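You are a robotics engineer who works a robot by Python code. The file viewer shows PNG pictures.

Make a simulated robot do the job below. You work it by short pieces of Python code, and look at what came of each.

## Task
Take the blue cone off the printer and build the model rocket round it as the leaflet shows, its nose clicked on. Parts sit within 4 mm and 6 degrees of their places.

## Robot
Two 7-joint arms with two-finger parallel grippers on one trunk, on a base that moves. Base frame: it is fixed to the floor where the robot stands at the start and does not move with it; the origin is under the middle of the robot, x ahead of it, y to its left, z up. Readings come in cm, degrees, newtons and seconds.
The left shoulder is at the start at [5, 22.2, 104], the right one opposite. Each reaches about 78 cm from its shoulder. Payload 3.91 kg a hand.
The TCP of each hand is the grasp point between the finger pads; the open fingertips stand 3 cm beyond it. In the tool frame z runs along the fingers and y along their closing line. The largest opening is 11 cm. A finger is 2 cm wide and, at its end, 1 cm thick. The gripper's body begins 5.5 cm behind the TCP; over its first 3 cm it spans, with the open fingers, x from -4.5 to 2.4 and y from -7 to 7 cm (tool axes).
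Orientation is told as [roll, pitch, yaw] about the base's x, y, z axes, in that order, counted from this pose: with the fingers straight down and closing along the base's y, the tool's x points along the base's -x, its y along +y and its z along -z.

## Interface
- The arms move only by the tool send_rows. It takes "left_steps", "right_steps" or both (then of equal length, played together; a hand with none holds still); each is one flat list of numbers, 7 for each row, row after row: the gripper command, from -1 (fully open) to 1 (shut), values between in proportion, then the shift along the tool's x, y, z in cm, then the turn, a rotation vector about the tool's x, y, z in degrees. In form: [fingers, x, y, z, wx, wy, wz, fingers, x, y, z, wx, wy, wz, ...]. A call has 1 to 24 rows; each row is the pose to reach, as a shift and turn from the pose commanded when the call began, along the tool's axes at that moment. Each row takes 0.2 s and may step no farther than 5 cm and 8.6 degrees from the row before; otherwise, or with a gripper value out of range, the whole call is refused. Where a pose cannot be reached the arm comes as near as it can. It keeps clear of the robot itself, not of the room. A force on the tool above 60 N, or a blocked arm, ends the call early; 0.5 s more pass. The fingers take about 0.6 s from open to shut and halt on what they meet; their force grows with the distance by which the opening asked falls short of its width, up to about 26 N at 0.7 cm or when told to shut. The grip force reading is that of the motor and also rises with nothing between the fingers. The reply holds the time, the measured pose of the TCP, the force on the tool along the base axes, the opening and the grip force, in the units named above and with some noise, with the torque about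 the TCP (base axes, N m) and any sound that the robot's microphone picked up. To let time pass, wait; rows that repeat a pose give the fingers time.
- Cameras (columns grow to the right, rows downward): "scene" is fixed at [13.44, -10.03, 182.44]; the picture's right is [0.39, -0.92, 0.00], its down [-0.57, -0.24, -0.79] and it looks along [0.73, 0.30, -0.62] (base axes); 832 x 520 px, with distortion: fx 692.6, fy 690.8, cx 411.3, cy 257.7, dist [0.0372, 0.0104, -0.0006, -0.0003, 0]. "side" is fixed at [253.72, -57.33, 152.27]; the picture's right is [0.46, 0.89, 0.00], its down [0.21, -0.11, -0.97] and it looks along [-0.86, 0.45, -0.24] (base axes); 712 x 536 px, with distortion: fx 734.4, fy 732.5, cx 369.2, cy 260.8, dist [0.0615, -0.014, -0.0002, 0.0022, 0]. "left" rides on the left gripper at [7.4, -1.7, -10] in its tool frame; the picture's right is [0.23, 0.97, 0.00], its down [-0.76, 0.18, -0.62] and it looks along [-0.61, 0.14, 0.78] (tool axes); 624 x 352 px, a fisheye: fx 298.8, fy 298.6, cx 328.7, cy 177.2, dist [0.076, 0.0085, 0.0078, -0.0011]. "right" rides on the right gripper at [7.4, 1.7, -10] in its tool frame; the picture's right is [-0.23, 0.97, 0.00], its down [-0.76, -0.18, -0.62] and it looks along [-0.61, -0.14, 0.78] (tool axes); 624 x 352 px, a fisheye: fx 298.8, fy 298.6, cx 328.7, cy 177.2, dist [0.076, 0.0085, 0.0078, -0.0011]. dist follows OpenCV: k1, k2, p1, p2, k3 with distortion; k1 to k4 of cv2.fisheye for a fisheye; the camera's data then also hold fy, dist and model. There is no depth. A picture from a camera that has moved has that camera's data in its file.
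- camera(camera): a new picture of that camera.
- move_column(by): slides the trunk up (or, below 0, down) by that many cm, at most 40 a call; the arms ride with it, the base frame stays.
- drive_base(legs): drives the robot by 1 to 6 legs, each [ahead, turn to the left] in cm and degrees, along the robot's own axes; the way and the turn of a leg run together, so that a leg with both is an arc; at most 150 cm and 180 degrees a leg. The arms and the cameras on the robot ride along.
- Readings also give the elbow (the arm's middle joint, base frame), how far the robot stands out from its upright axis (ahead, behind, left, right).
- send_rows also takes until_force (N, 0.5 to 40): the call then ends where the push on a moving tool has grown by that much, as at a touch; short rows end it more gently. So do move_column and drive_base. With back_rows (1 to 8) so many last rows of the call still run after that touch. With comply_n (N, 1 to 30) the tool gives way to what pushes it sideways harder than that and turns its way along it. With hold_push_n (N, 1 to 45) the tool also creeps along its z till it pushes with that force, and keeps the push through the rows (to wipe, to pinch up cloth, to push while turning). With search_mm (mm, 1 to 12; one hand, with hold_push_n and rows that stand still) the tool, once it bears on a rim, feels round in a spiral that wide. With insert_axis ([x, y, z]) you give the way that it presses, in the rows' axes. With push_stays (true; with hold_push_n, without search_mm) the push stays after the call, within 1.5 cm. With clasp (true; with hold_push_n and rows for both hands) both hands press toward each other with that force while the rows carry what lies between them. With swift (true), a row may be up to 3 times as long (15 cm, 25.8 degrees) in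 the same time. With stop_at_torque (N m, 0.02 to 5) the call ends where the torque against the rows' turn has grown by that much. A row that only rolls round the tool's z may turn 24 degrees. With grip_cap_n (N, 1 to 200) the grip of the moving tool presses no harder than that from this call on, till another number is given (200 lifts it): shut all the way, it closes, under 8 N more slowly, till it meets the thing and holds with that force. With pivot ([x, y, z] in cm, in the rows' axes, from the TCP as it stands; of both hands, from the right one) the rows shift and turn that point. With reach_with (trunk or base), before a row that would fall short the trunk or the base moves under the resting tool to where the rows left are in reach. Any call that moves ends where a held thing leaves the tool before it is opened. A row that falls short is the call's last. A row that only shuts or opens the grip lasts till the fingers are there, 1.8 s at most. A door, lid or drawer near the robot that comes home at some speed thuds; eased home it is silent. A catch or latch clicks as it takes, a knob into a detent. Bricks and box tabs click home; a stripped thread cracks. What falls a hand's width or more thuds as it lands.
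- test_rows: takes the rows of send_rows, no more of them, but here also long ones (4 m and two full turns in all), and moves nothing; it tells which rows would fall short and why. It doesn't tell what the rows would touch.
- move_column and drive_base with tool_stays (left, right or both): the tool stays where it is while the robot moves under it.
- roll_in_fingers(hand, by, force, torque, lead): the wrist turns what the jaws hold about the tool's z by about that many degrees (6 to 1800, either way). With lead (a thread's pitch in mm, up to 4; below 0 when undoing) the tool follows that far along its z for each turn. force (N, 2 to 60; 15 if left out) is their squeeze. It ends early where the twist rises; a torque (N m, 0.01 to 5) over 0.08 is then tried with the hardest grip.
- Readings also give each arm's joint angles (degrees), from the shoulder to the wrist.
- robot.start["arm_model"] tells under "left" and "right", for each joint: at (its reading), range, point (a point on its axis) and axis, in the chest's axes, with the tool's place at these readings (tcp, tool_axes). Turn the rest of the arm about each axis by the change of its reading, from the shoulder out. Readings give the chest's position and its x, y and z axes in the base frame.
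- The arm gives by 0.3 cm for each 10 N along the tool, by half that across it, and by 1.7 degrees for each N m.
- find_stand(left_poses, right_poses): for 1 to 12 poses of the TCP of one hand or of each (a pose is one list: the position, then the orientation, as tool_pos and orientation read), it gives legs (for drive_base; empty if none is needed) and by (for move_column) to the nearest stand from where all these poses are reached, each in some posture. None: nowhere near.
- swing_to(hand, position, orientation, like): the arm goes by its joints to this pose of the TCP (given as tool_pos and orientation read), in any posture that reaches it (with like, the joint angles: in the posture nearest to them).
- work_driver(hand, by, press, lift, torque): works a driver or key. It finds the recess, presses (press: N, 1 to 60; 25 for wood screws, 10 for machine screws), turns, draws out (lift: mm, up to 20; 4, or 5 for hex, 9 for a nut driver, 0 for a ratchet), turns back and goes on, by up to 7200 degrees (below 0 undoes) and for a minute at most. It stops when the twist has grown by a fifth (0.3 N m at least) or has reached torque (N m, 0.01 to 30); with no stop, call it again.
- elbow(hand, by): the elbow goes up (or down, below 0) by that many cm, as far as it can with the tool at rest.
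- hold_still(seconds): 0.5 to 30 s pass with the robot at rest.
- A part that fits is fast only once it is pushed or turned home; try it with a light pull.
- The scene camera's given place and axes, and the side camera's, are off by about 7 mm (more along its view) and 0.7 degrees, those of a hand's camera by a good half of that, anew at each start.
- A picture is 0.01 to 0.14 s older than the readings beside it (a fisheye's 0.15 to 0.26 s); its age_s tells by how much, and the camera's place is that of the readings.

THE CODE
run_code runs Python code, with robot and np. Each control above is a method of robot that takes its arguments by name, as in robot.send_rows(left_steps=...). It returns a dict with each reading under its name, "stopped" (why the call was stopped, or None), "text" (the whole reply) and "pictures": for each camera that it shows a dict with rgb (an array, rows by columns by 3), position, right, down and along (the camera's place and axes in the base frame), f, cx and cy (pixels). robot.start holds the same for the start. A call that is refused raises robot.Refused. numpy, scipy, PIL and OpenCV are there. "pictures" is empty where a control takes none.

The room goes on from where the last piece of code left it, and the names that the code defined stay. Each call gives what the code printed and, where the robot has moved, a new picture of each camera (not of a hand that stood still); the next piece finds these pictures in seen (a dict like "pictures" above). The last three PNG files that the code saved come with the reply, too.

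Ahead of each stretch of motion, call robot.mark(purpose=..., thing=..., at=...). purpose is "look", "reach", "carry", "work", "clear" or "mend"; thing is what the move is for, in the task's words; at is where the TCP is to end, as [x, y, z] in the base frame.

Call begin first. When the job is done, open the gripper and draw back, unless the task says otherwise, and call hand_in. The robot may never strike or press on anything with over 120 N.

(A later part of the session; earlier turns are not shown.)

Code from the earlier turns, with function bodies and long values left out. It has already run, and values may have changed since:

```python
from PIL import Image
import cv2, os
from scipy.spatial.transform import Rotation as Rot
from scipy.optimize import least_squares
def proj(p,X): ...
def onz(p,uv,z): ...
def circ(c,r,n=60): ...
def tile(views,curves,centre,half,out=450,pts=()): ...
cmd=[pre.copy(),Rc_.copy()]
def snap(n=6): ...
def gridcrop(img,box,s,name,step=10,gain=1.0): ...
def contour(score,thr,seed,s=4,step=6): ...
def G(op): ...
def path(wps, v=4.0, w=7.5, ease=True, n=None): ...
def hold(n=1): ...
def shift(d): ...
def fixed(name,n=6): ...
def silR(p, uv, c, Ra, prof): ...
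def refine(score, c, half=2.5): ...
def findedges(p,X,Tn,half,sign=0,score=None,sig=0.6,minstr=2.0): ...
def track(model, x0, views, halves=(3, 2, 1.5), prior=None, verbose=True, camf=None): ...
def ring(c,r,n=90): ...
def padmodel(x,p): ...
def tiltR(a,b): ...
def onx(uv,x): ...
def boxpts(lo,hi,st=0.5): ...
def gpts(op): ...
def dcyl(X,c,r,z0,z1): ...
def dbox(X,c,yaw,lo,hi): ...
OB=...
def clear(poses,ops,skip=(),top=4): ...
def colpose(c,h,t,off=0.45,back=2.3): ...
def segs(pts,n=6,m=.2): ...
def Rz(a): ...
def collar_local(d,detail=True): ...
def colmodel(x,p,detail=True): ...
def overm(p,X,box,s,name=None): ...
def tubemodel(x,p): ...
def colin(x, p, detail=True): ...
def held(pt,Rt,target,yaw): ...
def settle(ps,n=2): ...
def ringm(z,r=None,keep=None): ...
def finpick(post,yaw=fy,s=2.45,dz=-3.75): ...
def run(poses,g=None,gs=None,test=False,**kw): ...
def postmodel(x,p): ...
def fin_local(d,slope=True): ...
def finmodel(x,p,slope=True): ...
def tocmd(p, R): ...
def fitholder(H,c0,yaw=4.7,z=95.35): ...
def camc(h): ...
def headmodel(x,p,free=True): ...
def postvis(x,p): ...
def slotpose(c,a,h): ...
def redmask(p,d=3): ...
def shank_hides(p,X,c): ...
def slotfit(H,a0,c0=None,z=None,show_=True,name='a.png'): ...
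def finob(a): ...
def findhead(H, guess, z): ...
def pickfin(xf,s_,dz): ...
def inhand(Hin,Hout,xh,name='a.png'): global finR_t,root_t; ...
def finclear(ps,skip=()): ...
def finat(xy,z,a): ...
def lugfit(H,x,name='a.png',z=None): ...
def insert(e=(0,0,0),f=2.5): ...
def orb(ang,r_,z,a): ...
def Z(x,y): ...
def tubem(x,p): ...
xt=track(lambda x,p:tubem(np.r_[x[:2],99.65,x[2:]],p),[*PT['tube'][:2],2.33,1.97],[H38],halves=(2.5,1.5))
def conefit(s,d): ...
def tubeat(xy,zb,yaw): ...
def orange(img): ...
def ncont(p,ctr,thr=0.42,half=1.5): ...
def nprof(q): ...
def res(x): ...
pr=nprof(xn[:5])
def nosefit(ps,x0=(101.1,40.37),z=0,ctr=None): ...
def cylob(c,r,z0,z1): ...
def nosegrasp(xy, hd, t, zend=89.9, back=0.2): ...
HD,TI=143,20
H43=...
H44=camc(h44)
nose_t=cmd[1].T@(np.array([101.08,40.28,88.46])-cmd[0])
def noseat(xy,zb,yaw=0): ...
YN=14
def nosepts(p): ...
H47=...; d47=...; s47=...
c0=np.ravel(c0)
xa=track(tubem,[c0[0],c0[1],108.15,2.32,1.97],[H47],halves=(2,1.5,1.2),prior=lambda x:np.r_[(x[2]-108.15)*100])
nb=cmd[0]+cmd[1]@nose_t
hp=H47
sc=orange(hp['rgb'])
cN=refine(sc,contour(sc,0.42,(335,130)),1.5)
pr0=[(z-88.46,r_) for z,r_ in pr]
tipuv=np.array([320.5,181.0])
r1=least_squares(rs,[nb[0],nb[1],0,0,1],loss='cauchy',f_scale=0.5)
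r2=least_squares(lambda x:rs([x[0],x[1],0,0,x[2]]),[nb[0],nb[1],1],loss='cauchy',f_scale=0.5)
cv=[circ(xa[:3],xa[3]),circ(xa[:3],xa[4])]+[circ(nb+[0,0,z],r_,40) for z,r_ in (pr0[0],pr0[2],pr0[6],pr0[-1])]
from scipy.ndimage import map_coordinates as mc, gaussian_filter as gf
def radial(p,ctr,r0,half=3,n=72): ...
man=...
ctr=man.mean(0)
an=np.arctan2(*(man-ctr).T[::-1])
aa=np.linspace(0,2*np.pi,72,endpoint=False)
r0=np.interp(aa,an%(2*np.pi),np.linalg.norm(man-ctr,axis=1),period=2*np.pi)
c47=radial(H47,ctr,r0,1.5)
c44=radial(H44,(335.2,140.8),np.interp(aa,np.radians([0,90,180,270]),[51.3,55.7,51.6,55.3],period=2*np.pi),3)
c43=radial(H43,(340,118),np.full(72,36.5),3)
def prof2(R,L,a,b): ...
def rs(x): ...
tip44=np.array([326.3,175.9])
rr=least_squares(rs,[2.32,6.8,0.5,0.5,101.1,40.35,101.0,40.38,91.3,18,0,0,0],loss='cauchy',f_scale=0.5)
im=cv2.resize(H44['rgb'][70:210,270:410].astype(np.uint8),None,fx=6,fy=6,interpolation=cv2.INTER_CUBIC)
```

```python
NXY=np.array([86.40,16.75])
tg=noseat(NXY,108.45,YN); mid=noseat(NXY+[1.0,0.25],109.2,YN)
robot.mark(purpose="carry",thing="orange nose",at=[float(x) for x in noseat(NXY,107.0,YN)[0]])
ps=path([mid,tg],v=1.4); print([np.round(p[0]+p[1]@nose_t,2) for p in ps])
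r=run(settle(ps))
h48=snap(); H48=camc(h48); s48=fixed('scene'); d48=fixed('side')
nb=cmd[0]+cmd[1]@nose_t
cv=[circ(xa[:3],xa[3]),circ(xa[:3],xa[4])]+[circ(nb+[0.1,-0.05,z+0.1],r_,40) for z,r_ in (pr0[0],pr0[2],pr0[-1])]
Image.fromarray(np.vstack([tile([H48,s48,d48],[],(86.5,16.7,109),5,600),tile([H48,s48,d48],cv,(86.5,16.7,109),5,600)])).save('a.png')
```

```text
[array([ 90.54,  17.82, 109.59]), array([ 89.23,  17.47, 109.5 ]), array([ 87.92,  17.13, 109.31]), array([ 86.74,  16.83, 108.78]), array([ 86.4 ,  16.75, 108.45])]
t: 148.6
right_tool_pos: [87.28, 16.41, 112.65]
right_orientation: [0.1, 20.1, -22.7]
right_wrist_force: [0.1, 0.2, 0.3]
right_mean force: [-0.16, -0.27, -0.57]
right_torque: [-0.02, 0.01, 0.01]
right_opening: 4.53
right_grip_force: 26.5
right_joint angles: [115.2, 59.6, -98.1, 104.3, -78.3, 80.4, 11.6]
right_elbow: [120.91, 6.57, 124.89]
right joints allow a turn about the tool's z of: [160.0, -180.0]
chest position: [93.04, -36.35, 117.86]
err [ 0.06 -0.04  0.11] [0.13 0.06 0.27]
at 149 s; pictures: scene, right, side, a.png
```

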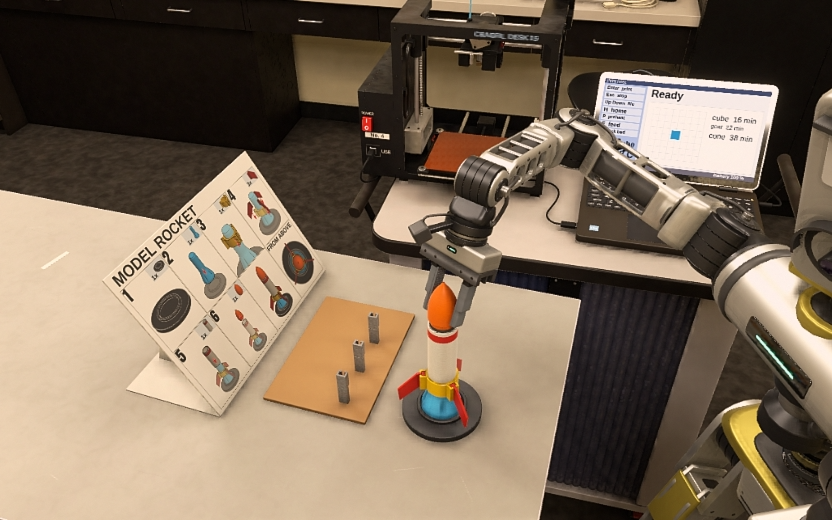

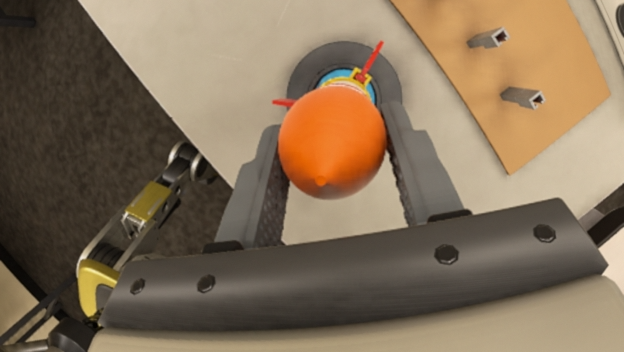

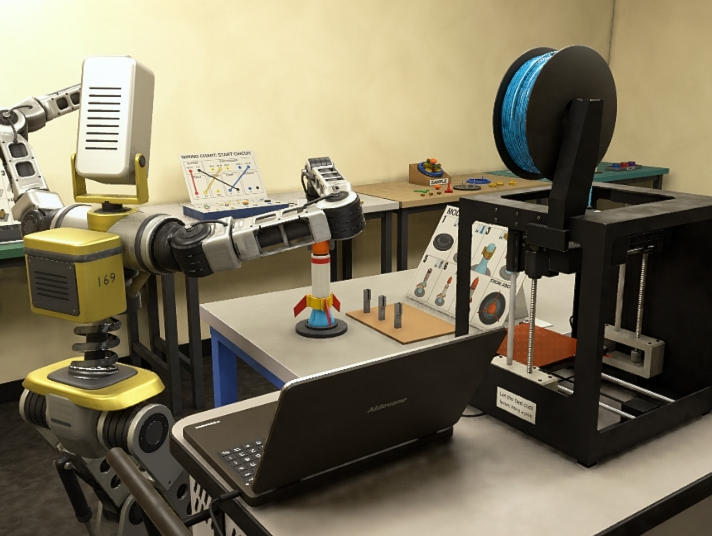

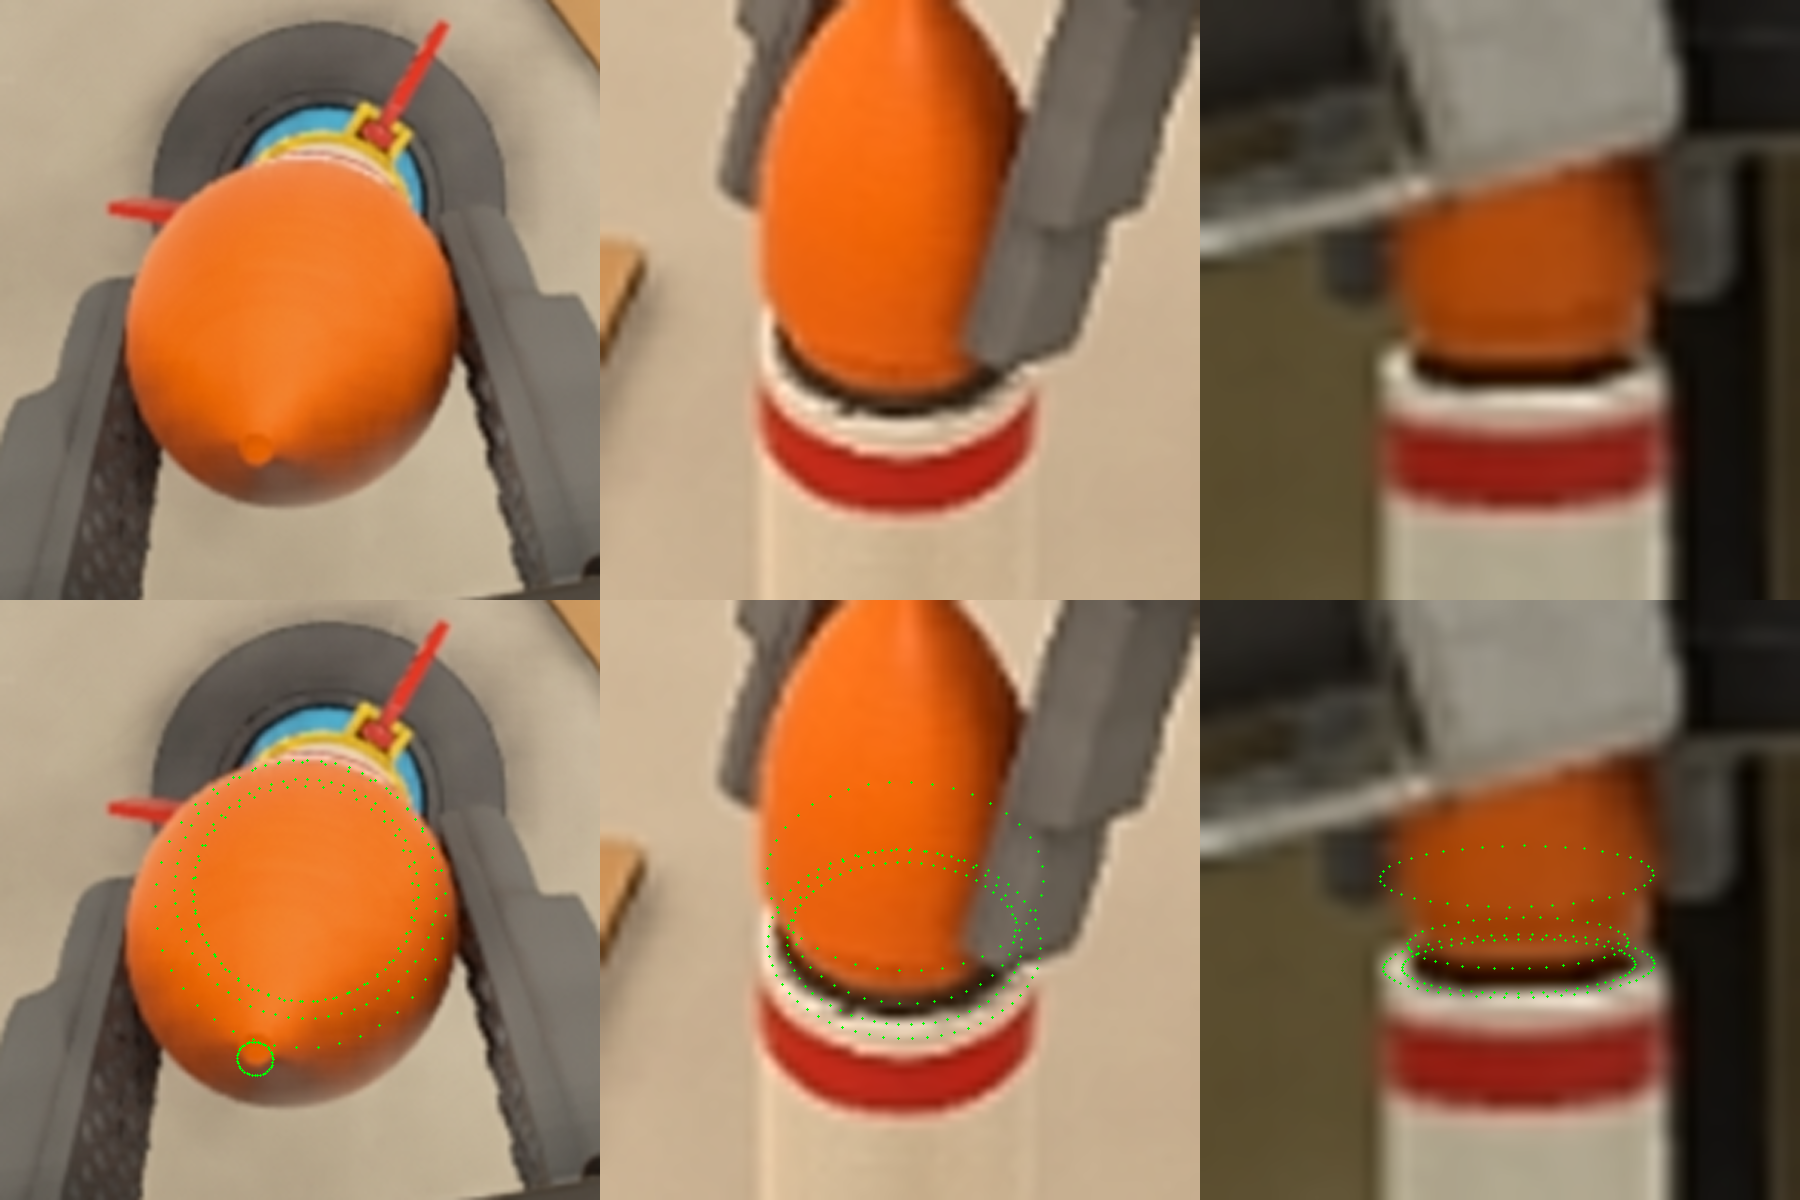

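```python
ps=[noseat(NXY,z,YN) for z in np.arange(108.25,106.7,-0.2)]
r=run(ps,until_force=4)
print('plug bottom (cmd)',cmd[0]+cmd[1]@nose_t)
s49=fixed('scene'); d49=fixed('side'); h49=snap(); H49=camc(h49)
Image.fromarray(np.vstack([tile([H48,s48,d48],[],(86.5,16.7,109),5,600),tile([H49,s49,d49],[],(86.5,16.7,109),5,600)])).save('a.png')
```

```text
t: 151.1
right_tool_pos: [87.24, 16.5, 111.18]
right_orientation: [0.2, 20.1, -22.7]
right_wrist_force: [-0.3, 0.4, 0.1]
right_torque: [-0.02, -0.02, 0.02]
right_opening: 4.53
right_grip_force: 26.0
right_joint angles: [113.6, 60.0, -98.5, 105.3, -79.7, 78.8, 12.1]
right_elbow: [120.8, 6.6, 124.33]
right joints allow a turn about the tool's z of: [160.0, -180.0]
chest position: [93.04, -36.36, 117.85]
stopped in row 8 (right hand): the force on the tool changed by as much as was asked; the commanded pose now lies on the row's line, as far along as the tool got
plug bottom (cmd) [ 86.4   16.75 107.09]
at 151 s; pictures: scene, right, side, a.png
```

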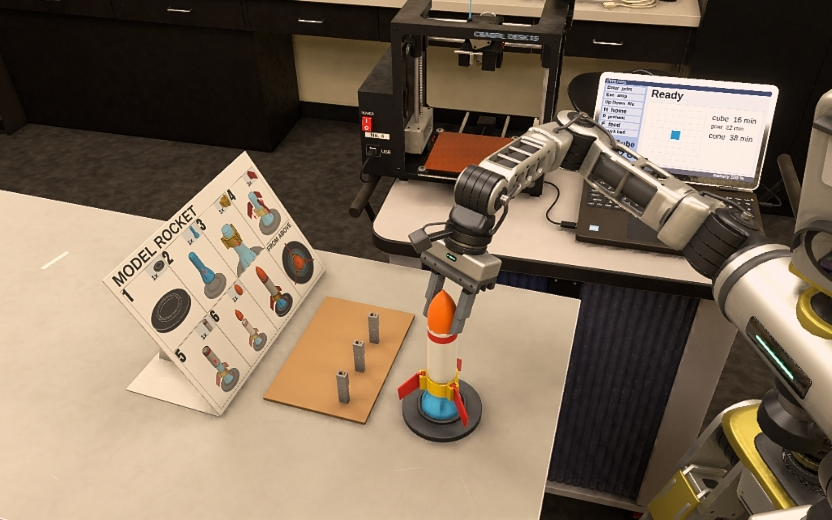

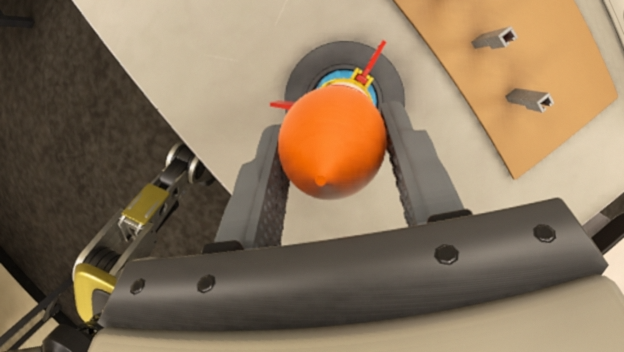

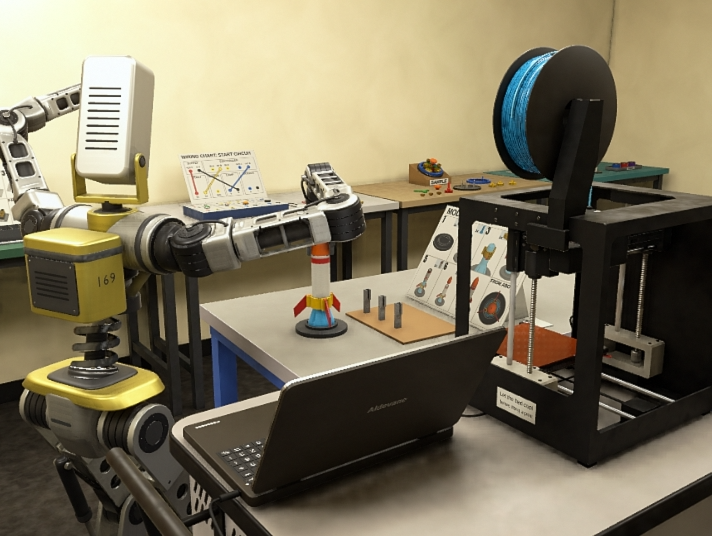

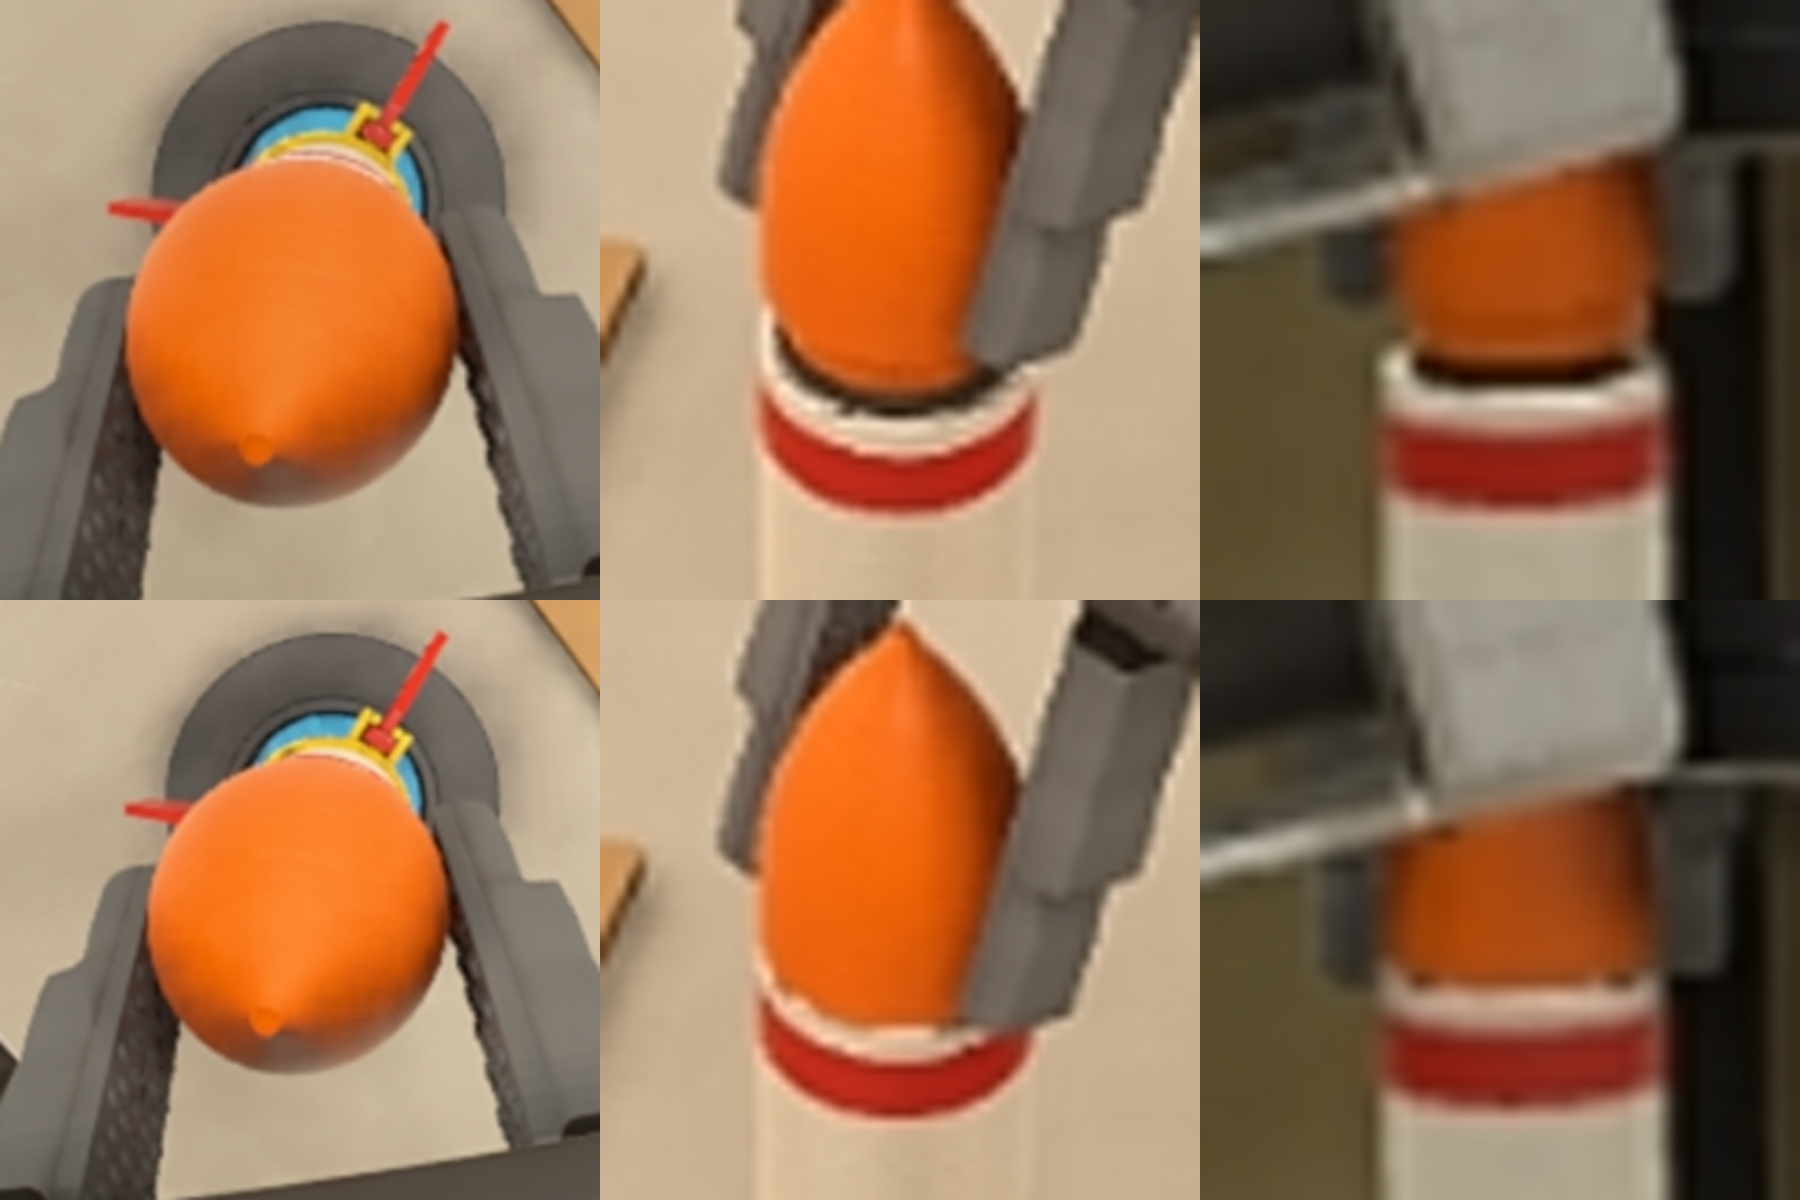

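```python
fw=np.array([np.cos(np.radians(HD+YN)),np.sin(np.radians(HD+YN)),0])
p_touch=(cmd[0].copy(),cmd[1].copy())
ps=[shift(np.array([0,0,-dz])+0.12*dz*fw) for dz in np.arange(0.15,1.06,0.15)]
robot.mark(purpose="work",thing="orange nose",at=[float(x) for x in ps[2][0]])
r=run(ps,until_force=18)
print(r['text'])
print('plug bottom (cmd)',cmd[0]+cmd[1]@nose_t)
s50=fixed('scene'); d50=fixed('side'); h50=snap(); H50=camc(h50)
Image.fromarray(np.vstack([tile([H49,s49,d49],[],(86.5,16.7,109),5,600),tile([H50,s50,d50],[],(86.5,16.7,109),5,600)])).save('a.png')
```

```text
t: 152.8
right_tool_pos: [87.15, 16.4, 111.02]
right_orientation: [0.7, 20.7, -22.3]
right_wrist_force: [1.5, -0.3, 15.5]
right_torque: [0.2, -0.02, 0.06]
right_opening: 4.55
right_grip_force: 25.9
right_joint angles: [113.2, 60.2, -98.4, 105.7, -80.6, 78.1, 12.1]
right_elbow: [120.92, 6.34, 124.04]
right joints allow a turn about the tool's z of: [160.0, -180.0]
chest position: [93.02, -36.39, 117.91]
heard: snap
err [ 0.04 -0.1   0.89] [0.88 0.39 0.46]
t: 152.8
left_tool_pos: [41.84, -24.62, 130.53]
left_orientation: [0.0, -0.1, 123.9]
left_wrist_force: [0.7, 0.2, 1.1]
left_torque: [0.01, -0.01, 0.01]
left_opening: 10.99
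left_grip_force: 0.0
left_joint angles: [-14.4, 136.4, 34.4, 78.3, 133.3, -108.1, 16.0]
left_elbow: [51.46, -49.68, 139.35]
right_tool_pos: [87.15, 16.4, 111.02]
right_orientation: [0.7, 20.7, -22.3]
right_wrist_force: [1.5, -0.3, 15.5]
right_torque: [0.2, -0.02, 0.06]
right_opening: 4.55
right_grip_force: 25.9
right_joint angles: [113.2, 60.2, -98.4, 105.7, -80.6, 78.1, 12.1]
right_elbow: [120.92, 6.34, 124.04]
right joints allow a turn about the tool's z of: [160.0, -180.0]
trunk travel left (down, up): [-42.2, 6.1]
robot x, y, heading: [92.67, -36.19, 124.1]
stands out: [52.7, 29.3, 49.1, 53.6]
chest position: [93.02, -36.39, 117.91]
chest axes: [[-0.556, 0.8312, 0.0015], [-0.8312, -0.556, -0.0005], [0.0004, -0.0015, 1.0]]
heard: snap
stops so far: 2
plug bottom (cmd) [ 86.28  16.8  106.04]
at 153 s; pictures: scene, side, a.png
```

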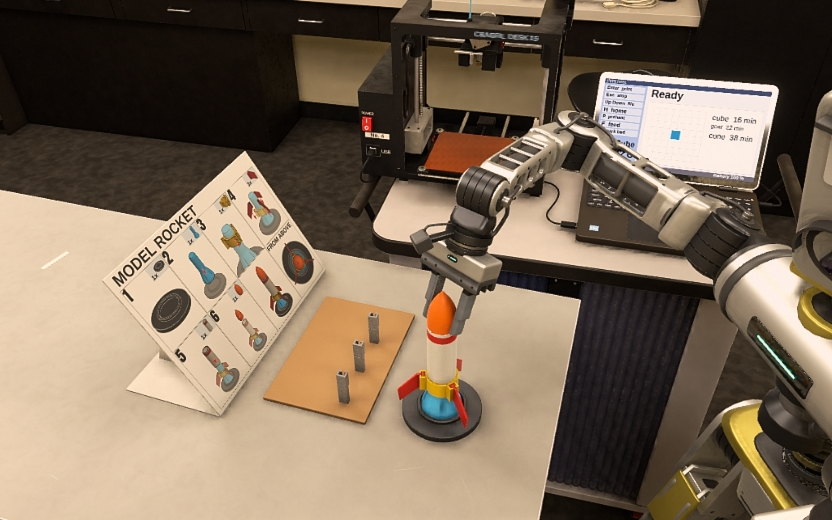

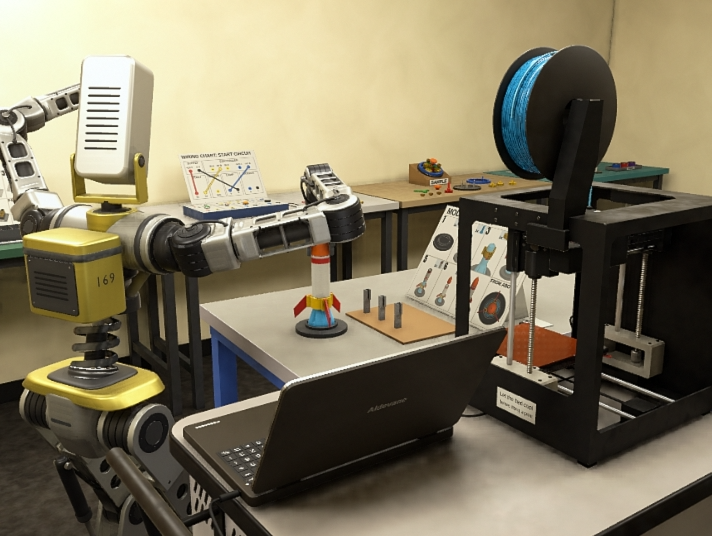

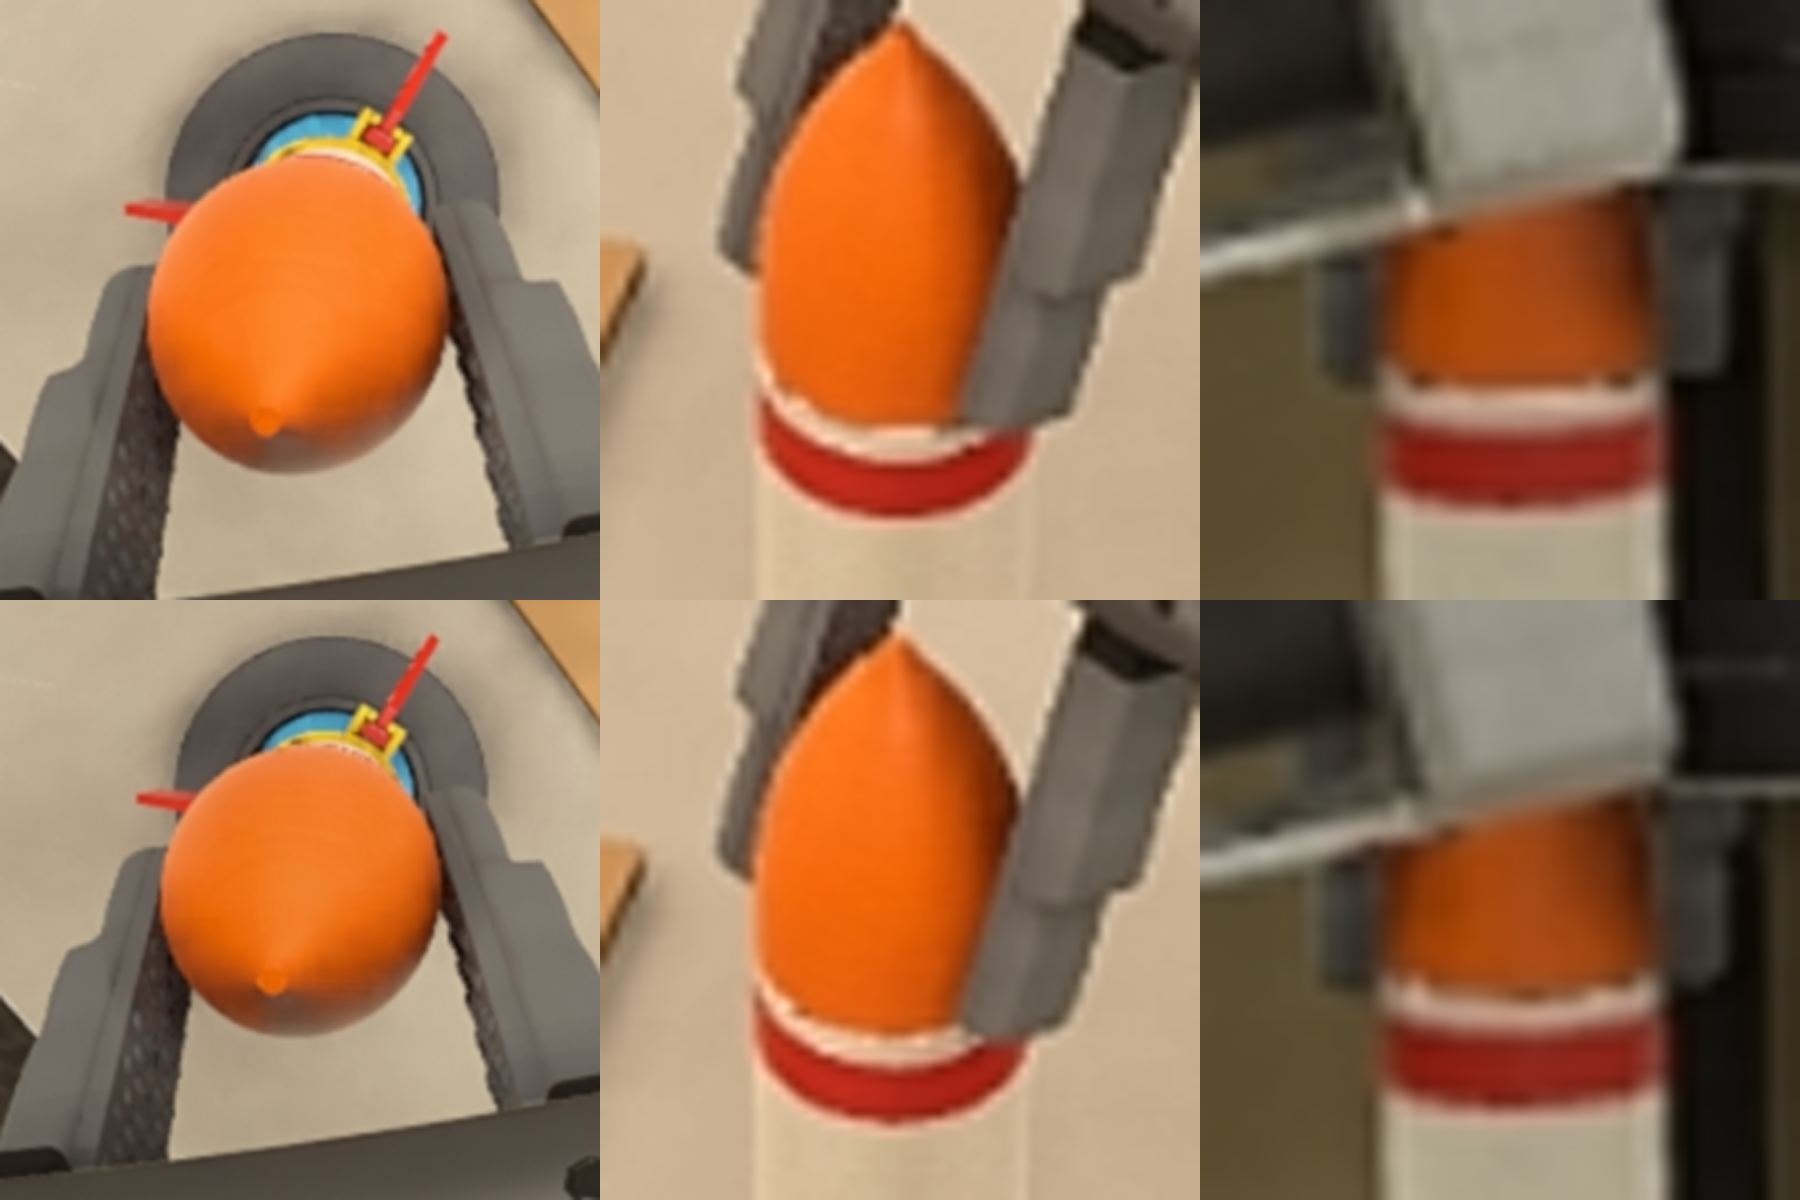

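```python
ps=[noseat(NXY,z,YN) for z in (106.5,106.9,107.2,107.45,107.45,107.45)]
robot.mark(purpose="work",thing="orange nose",at=[float(x) for x in ps[-1][0]])
r=run(ps)
s51=fixed('scene'); d51=fixed('side'); h51=snap(); H51=camc(h51)
Image.fromarray(np.vstack([np.hstack([tile([p],[],(86.5,16.7,102),11,800) for p in (s50,s51)]),np.hstack([tile([p],[],(86.5,16.7,102),11,800) for p in (d50,d51)])])).save('a.png')
```

```text
t: 154.0
right_tool_pos: [87.4, 16.41, 111.57]
right_orientation: [0.0, 20.1, -22.6]
right_wrist_force: [0.2, 0.4, -0.6]
right_mean force: [-0.07, -0.74, -0.85]
right_torque: [0.0, -0.04, -0.01]
right_opening: 4.52
right_grip_force: 26.1
right_joint angles: [113.6, 60.0, -97.9, 105.1, -79.5, 79.5, 12.0]
right_elbow: [120.94, 6.62, 124.52]
right joints allow a turn about the tool's z of: [160.0, -180.0]
chest position: [93.08, -36.33, 117.95]
err [ 0.18 -0.04  0.03] [0.04 0.09 0.4 ]
at 154 s; pictures: scene, right, side, a.png
```

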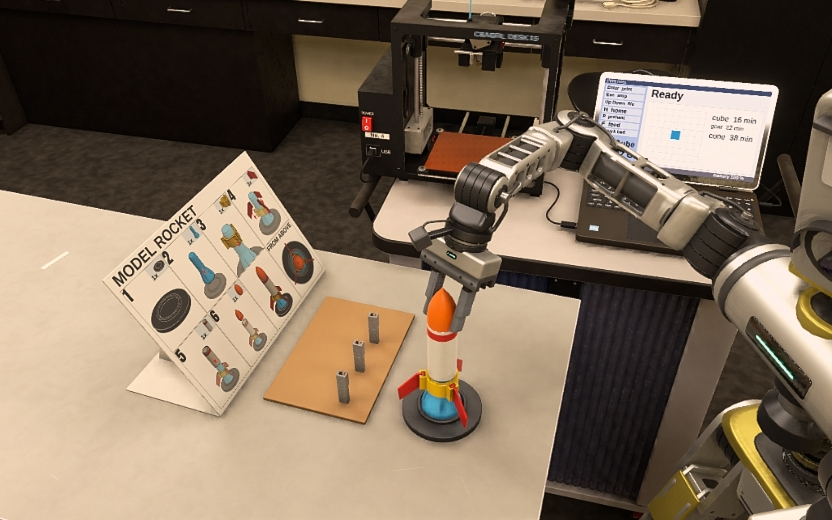

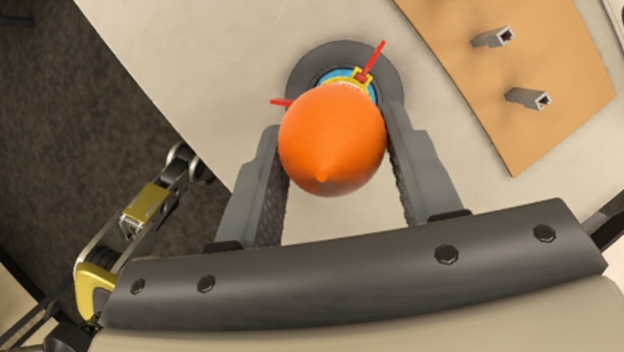

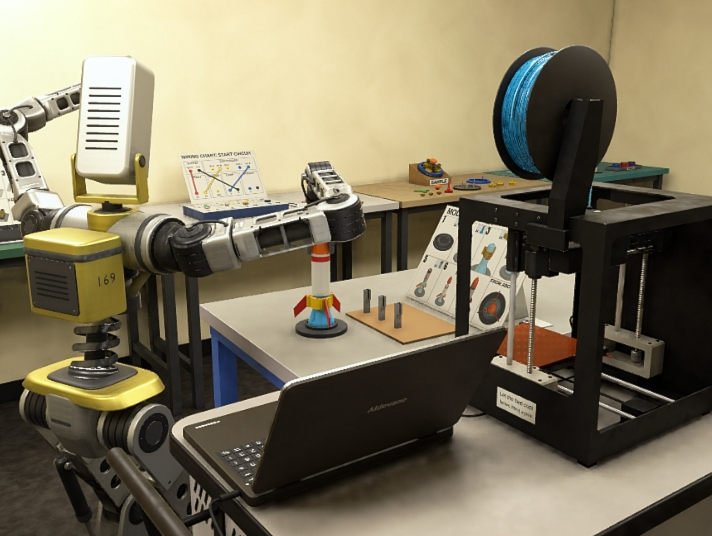

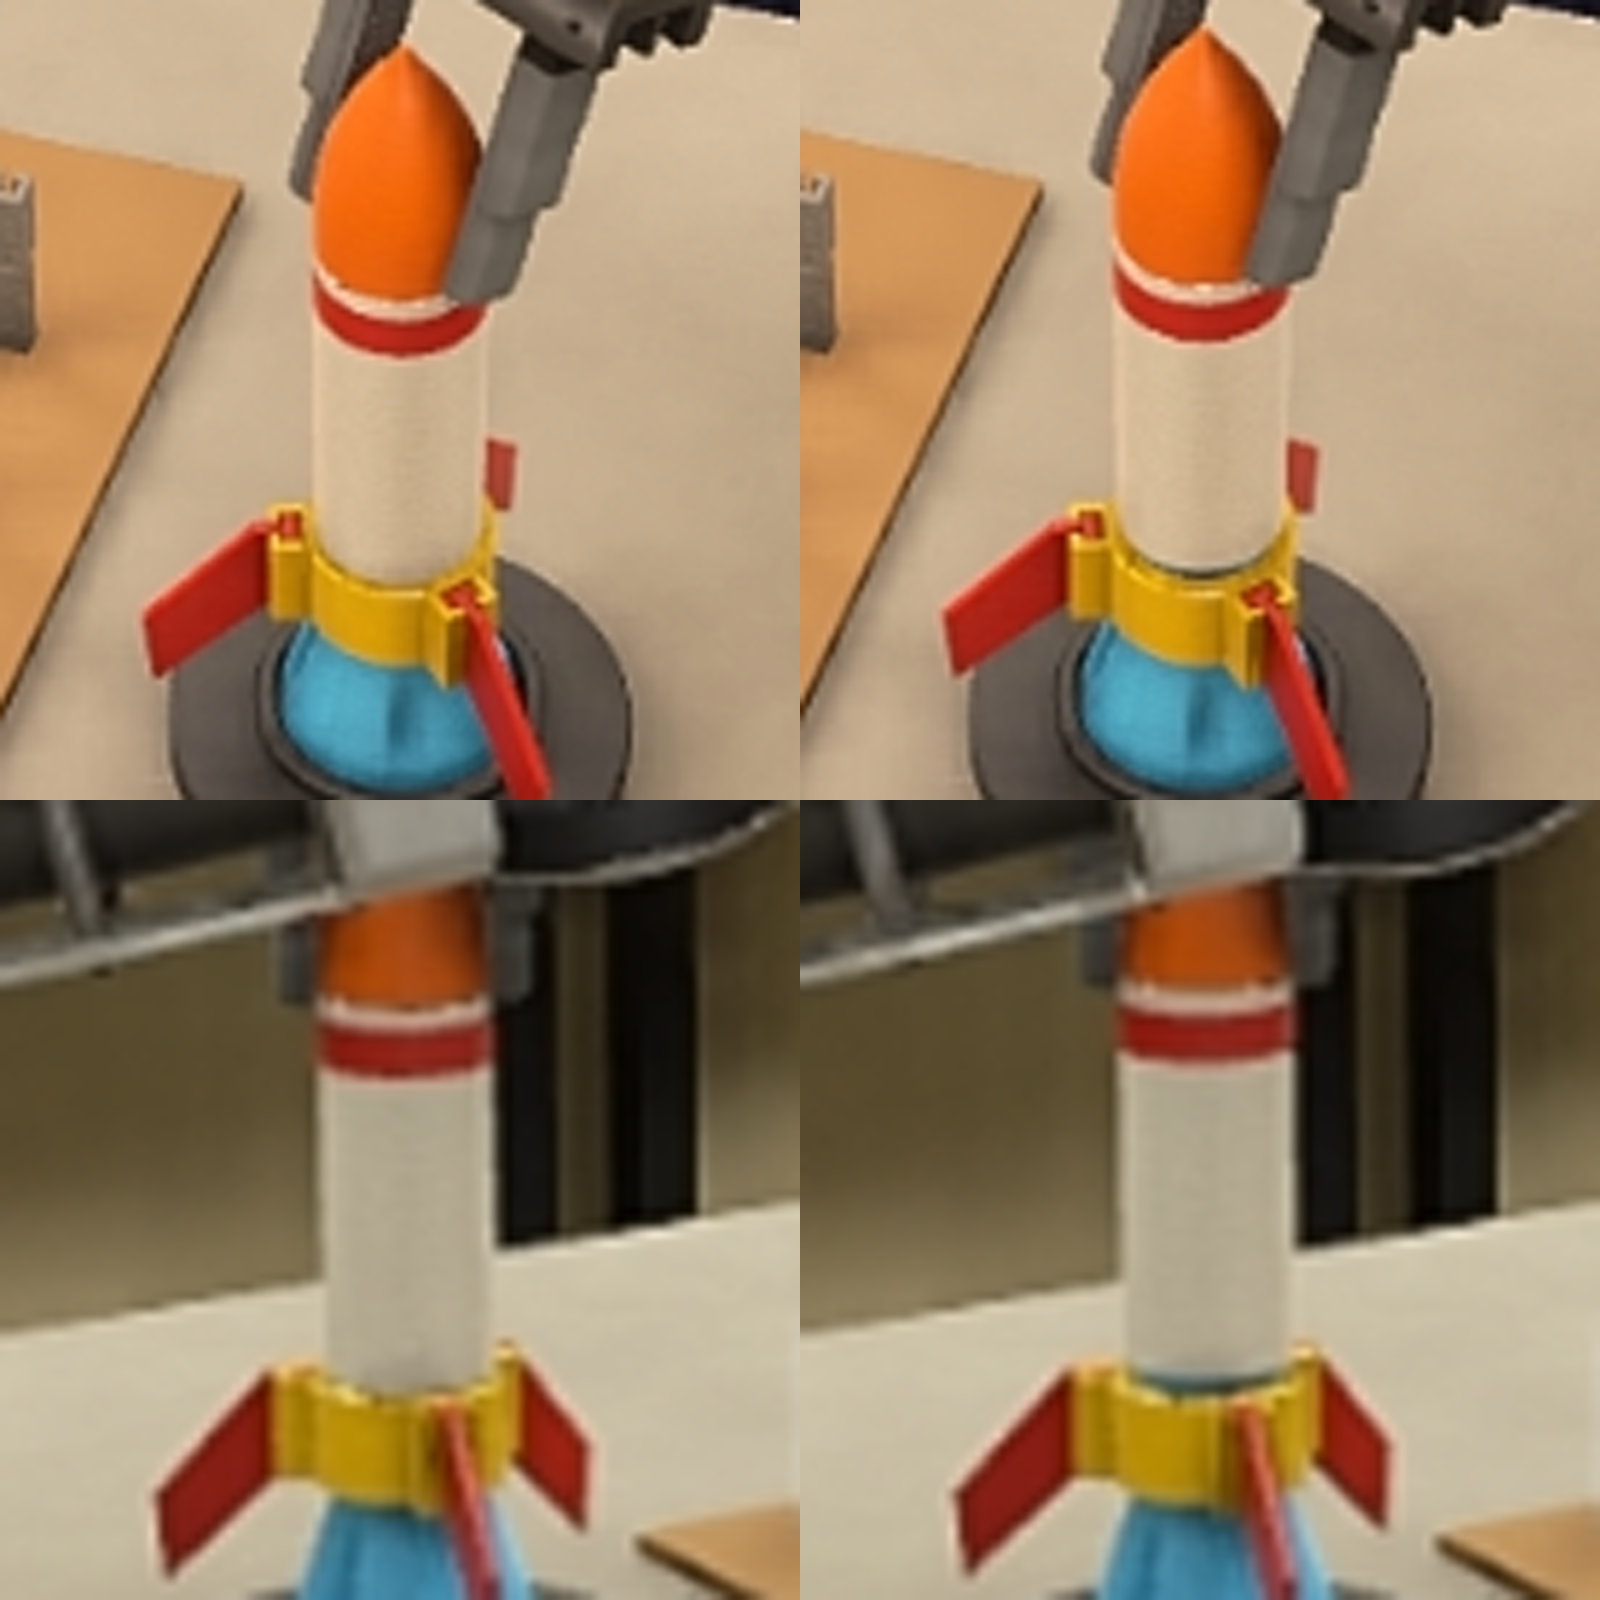

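```python
ps=[noseat(NXY+[-0.03,0.03],z,YN) for z in (107.25,107.05,106.9,106.75)]
robot.mark(purpose="carry",thing="white tube with the nose",at=[float(x) for x in ps[-2][0]])
r=run(ps,until_force=2.5)
print('plug bottom (cmd)',cmd[0]+cmd[1]@nose_t)
def noseob(X):
    zz=np.array([z-89.63+108.15 for z,_ in pr[2:]]); rr_=np.array([r_ for _,r_ in pr[2:]])
    rho=np.hypot(X[:,0]-86.5,X[:,1]-16.72)
    return np.min(np.hypot(np.maximum(rho[:,None]-rr_[None],0),X[:,2][:,None]-zz[None]),1)
OB['nose']=noseob
w1=(cmd[0]-4*cmd[1][:,2]-1.0*fw,cmd[1].copy()); w2=(cmd[0]-10*cmd[1][:,2]-10*fw,cmd[1].copy())
ps=path([w1,w2],v=3.0); print(len(ps),w2[0],clear(ps,7.5,top=4))
t=run(settle(ps),g=G(7.5),test=True)
if clear(ps,7.5)[0][0]>0.9 and 'every row is in reach' in t['text']:
    robot.mark(purpose="clear",thing="orange nose",at=[float(x) for x in w2[0]])
    r=run(hold(1),g=G(7.5))
    r=run(settle(ps,1),gs=list(np.linspace(G(7.5),-1,4)[1:])+[-1]*(len(ps)-2))
    s52=fixed('scene'); d52=fixed('side'); h52=snap(); H52=camc(h52)
    Image.fromarray(np.hstack([tile([p],[],(86.5,16.7,101.5),15,660) for p in (s52,d52,H52)])).save('a.png')
```

```text
t: 155.5
right_tool_pos: [87.28, 16.31, 111.14]
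right_orientation: [0.1, 20.1, -22.7]
right_wrist_force: [-0.1, 0.2, -0.1]
right_torque: [0.04, -0.02, 0.0]
right_opening: 4.52
right_grip_force: 25.7
right_joint angles: [113.1, 60.1, -98.0, 105.5, -80.0, 78.9, 12.2]
right_elbow: [120.77, 6.78, 124.13]
right joints allow a turn about the tool's z of: [160.0, -180.0]
chest position: [93.09, -36.34, 117.95]
stopped in row 4 (right hand): the force on the tool changed by as much as was asked; the commanded pose now lies on the row's line, as far along as the tool got
plug bottom (cmd) [ 86.37  16.78 107.05]
7 [ 99.55  11.24 120.54] [(1.41, ('fL', 'nose'), 0), (1.51, ('fR', 'nose'), 0), (1.94, ('fL', 'tube'), 0), (1.98, ('fR', 'tube'), 0)]
9 every row is in reach
t: 156.0
right_tool_pos: [87.36, 16.44, 111.15]
right_orientation: [0.1, 20.1, -22.7]
right_wrist_force: [0.3, 0.3, 0.4]
right_mean force: [0.18, 0.23, 0.04]
right_torque: [0.0, 0.02, 0.0]
right_opening: 7.52
right_grip_force: 0.1
right_joint angles: [113.1, 60.0, -98.0, 105.2, -80.0, 78.9, 12.0]
right_elbow: [120.77, 6.78, 124.13]
right joints allow a turn about the tool's z of: [160.0, -180.0]
chest position: [93.08, -36.34, 117.96]
err [ 0.17 -0.04  0.01] [0.13 0.06 0.27]
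t: 158.1
right_tool_pos: [99.61, 11.17, 120.56]
right_orientation: [0.2, 20.2, -22.6]
right_wrist_force: [-0.9, -0.4, -1.2]
right_torque: [0.0, 0.04, -0.01]
right_opening: 11.01
right_grip_force: 0.0
right_joint angles: [126.0, 78.0, -86.9, 114.4, -68.4, 101.0, 8.8]
right_elbow: [128.83, 1.32, 122.61]
right joints allow a turn about the tool's z of: [160.0, -180.0]
chest position: [93.08, -36.34, 117.96]
err [ 0.06 -0.07  0.02] [0.25 0.11 0.33]
at 158 s; pictures: scene, right, side, a.png
```

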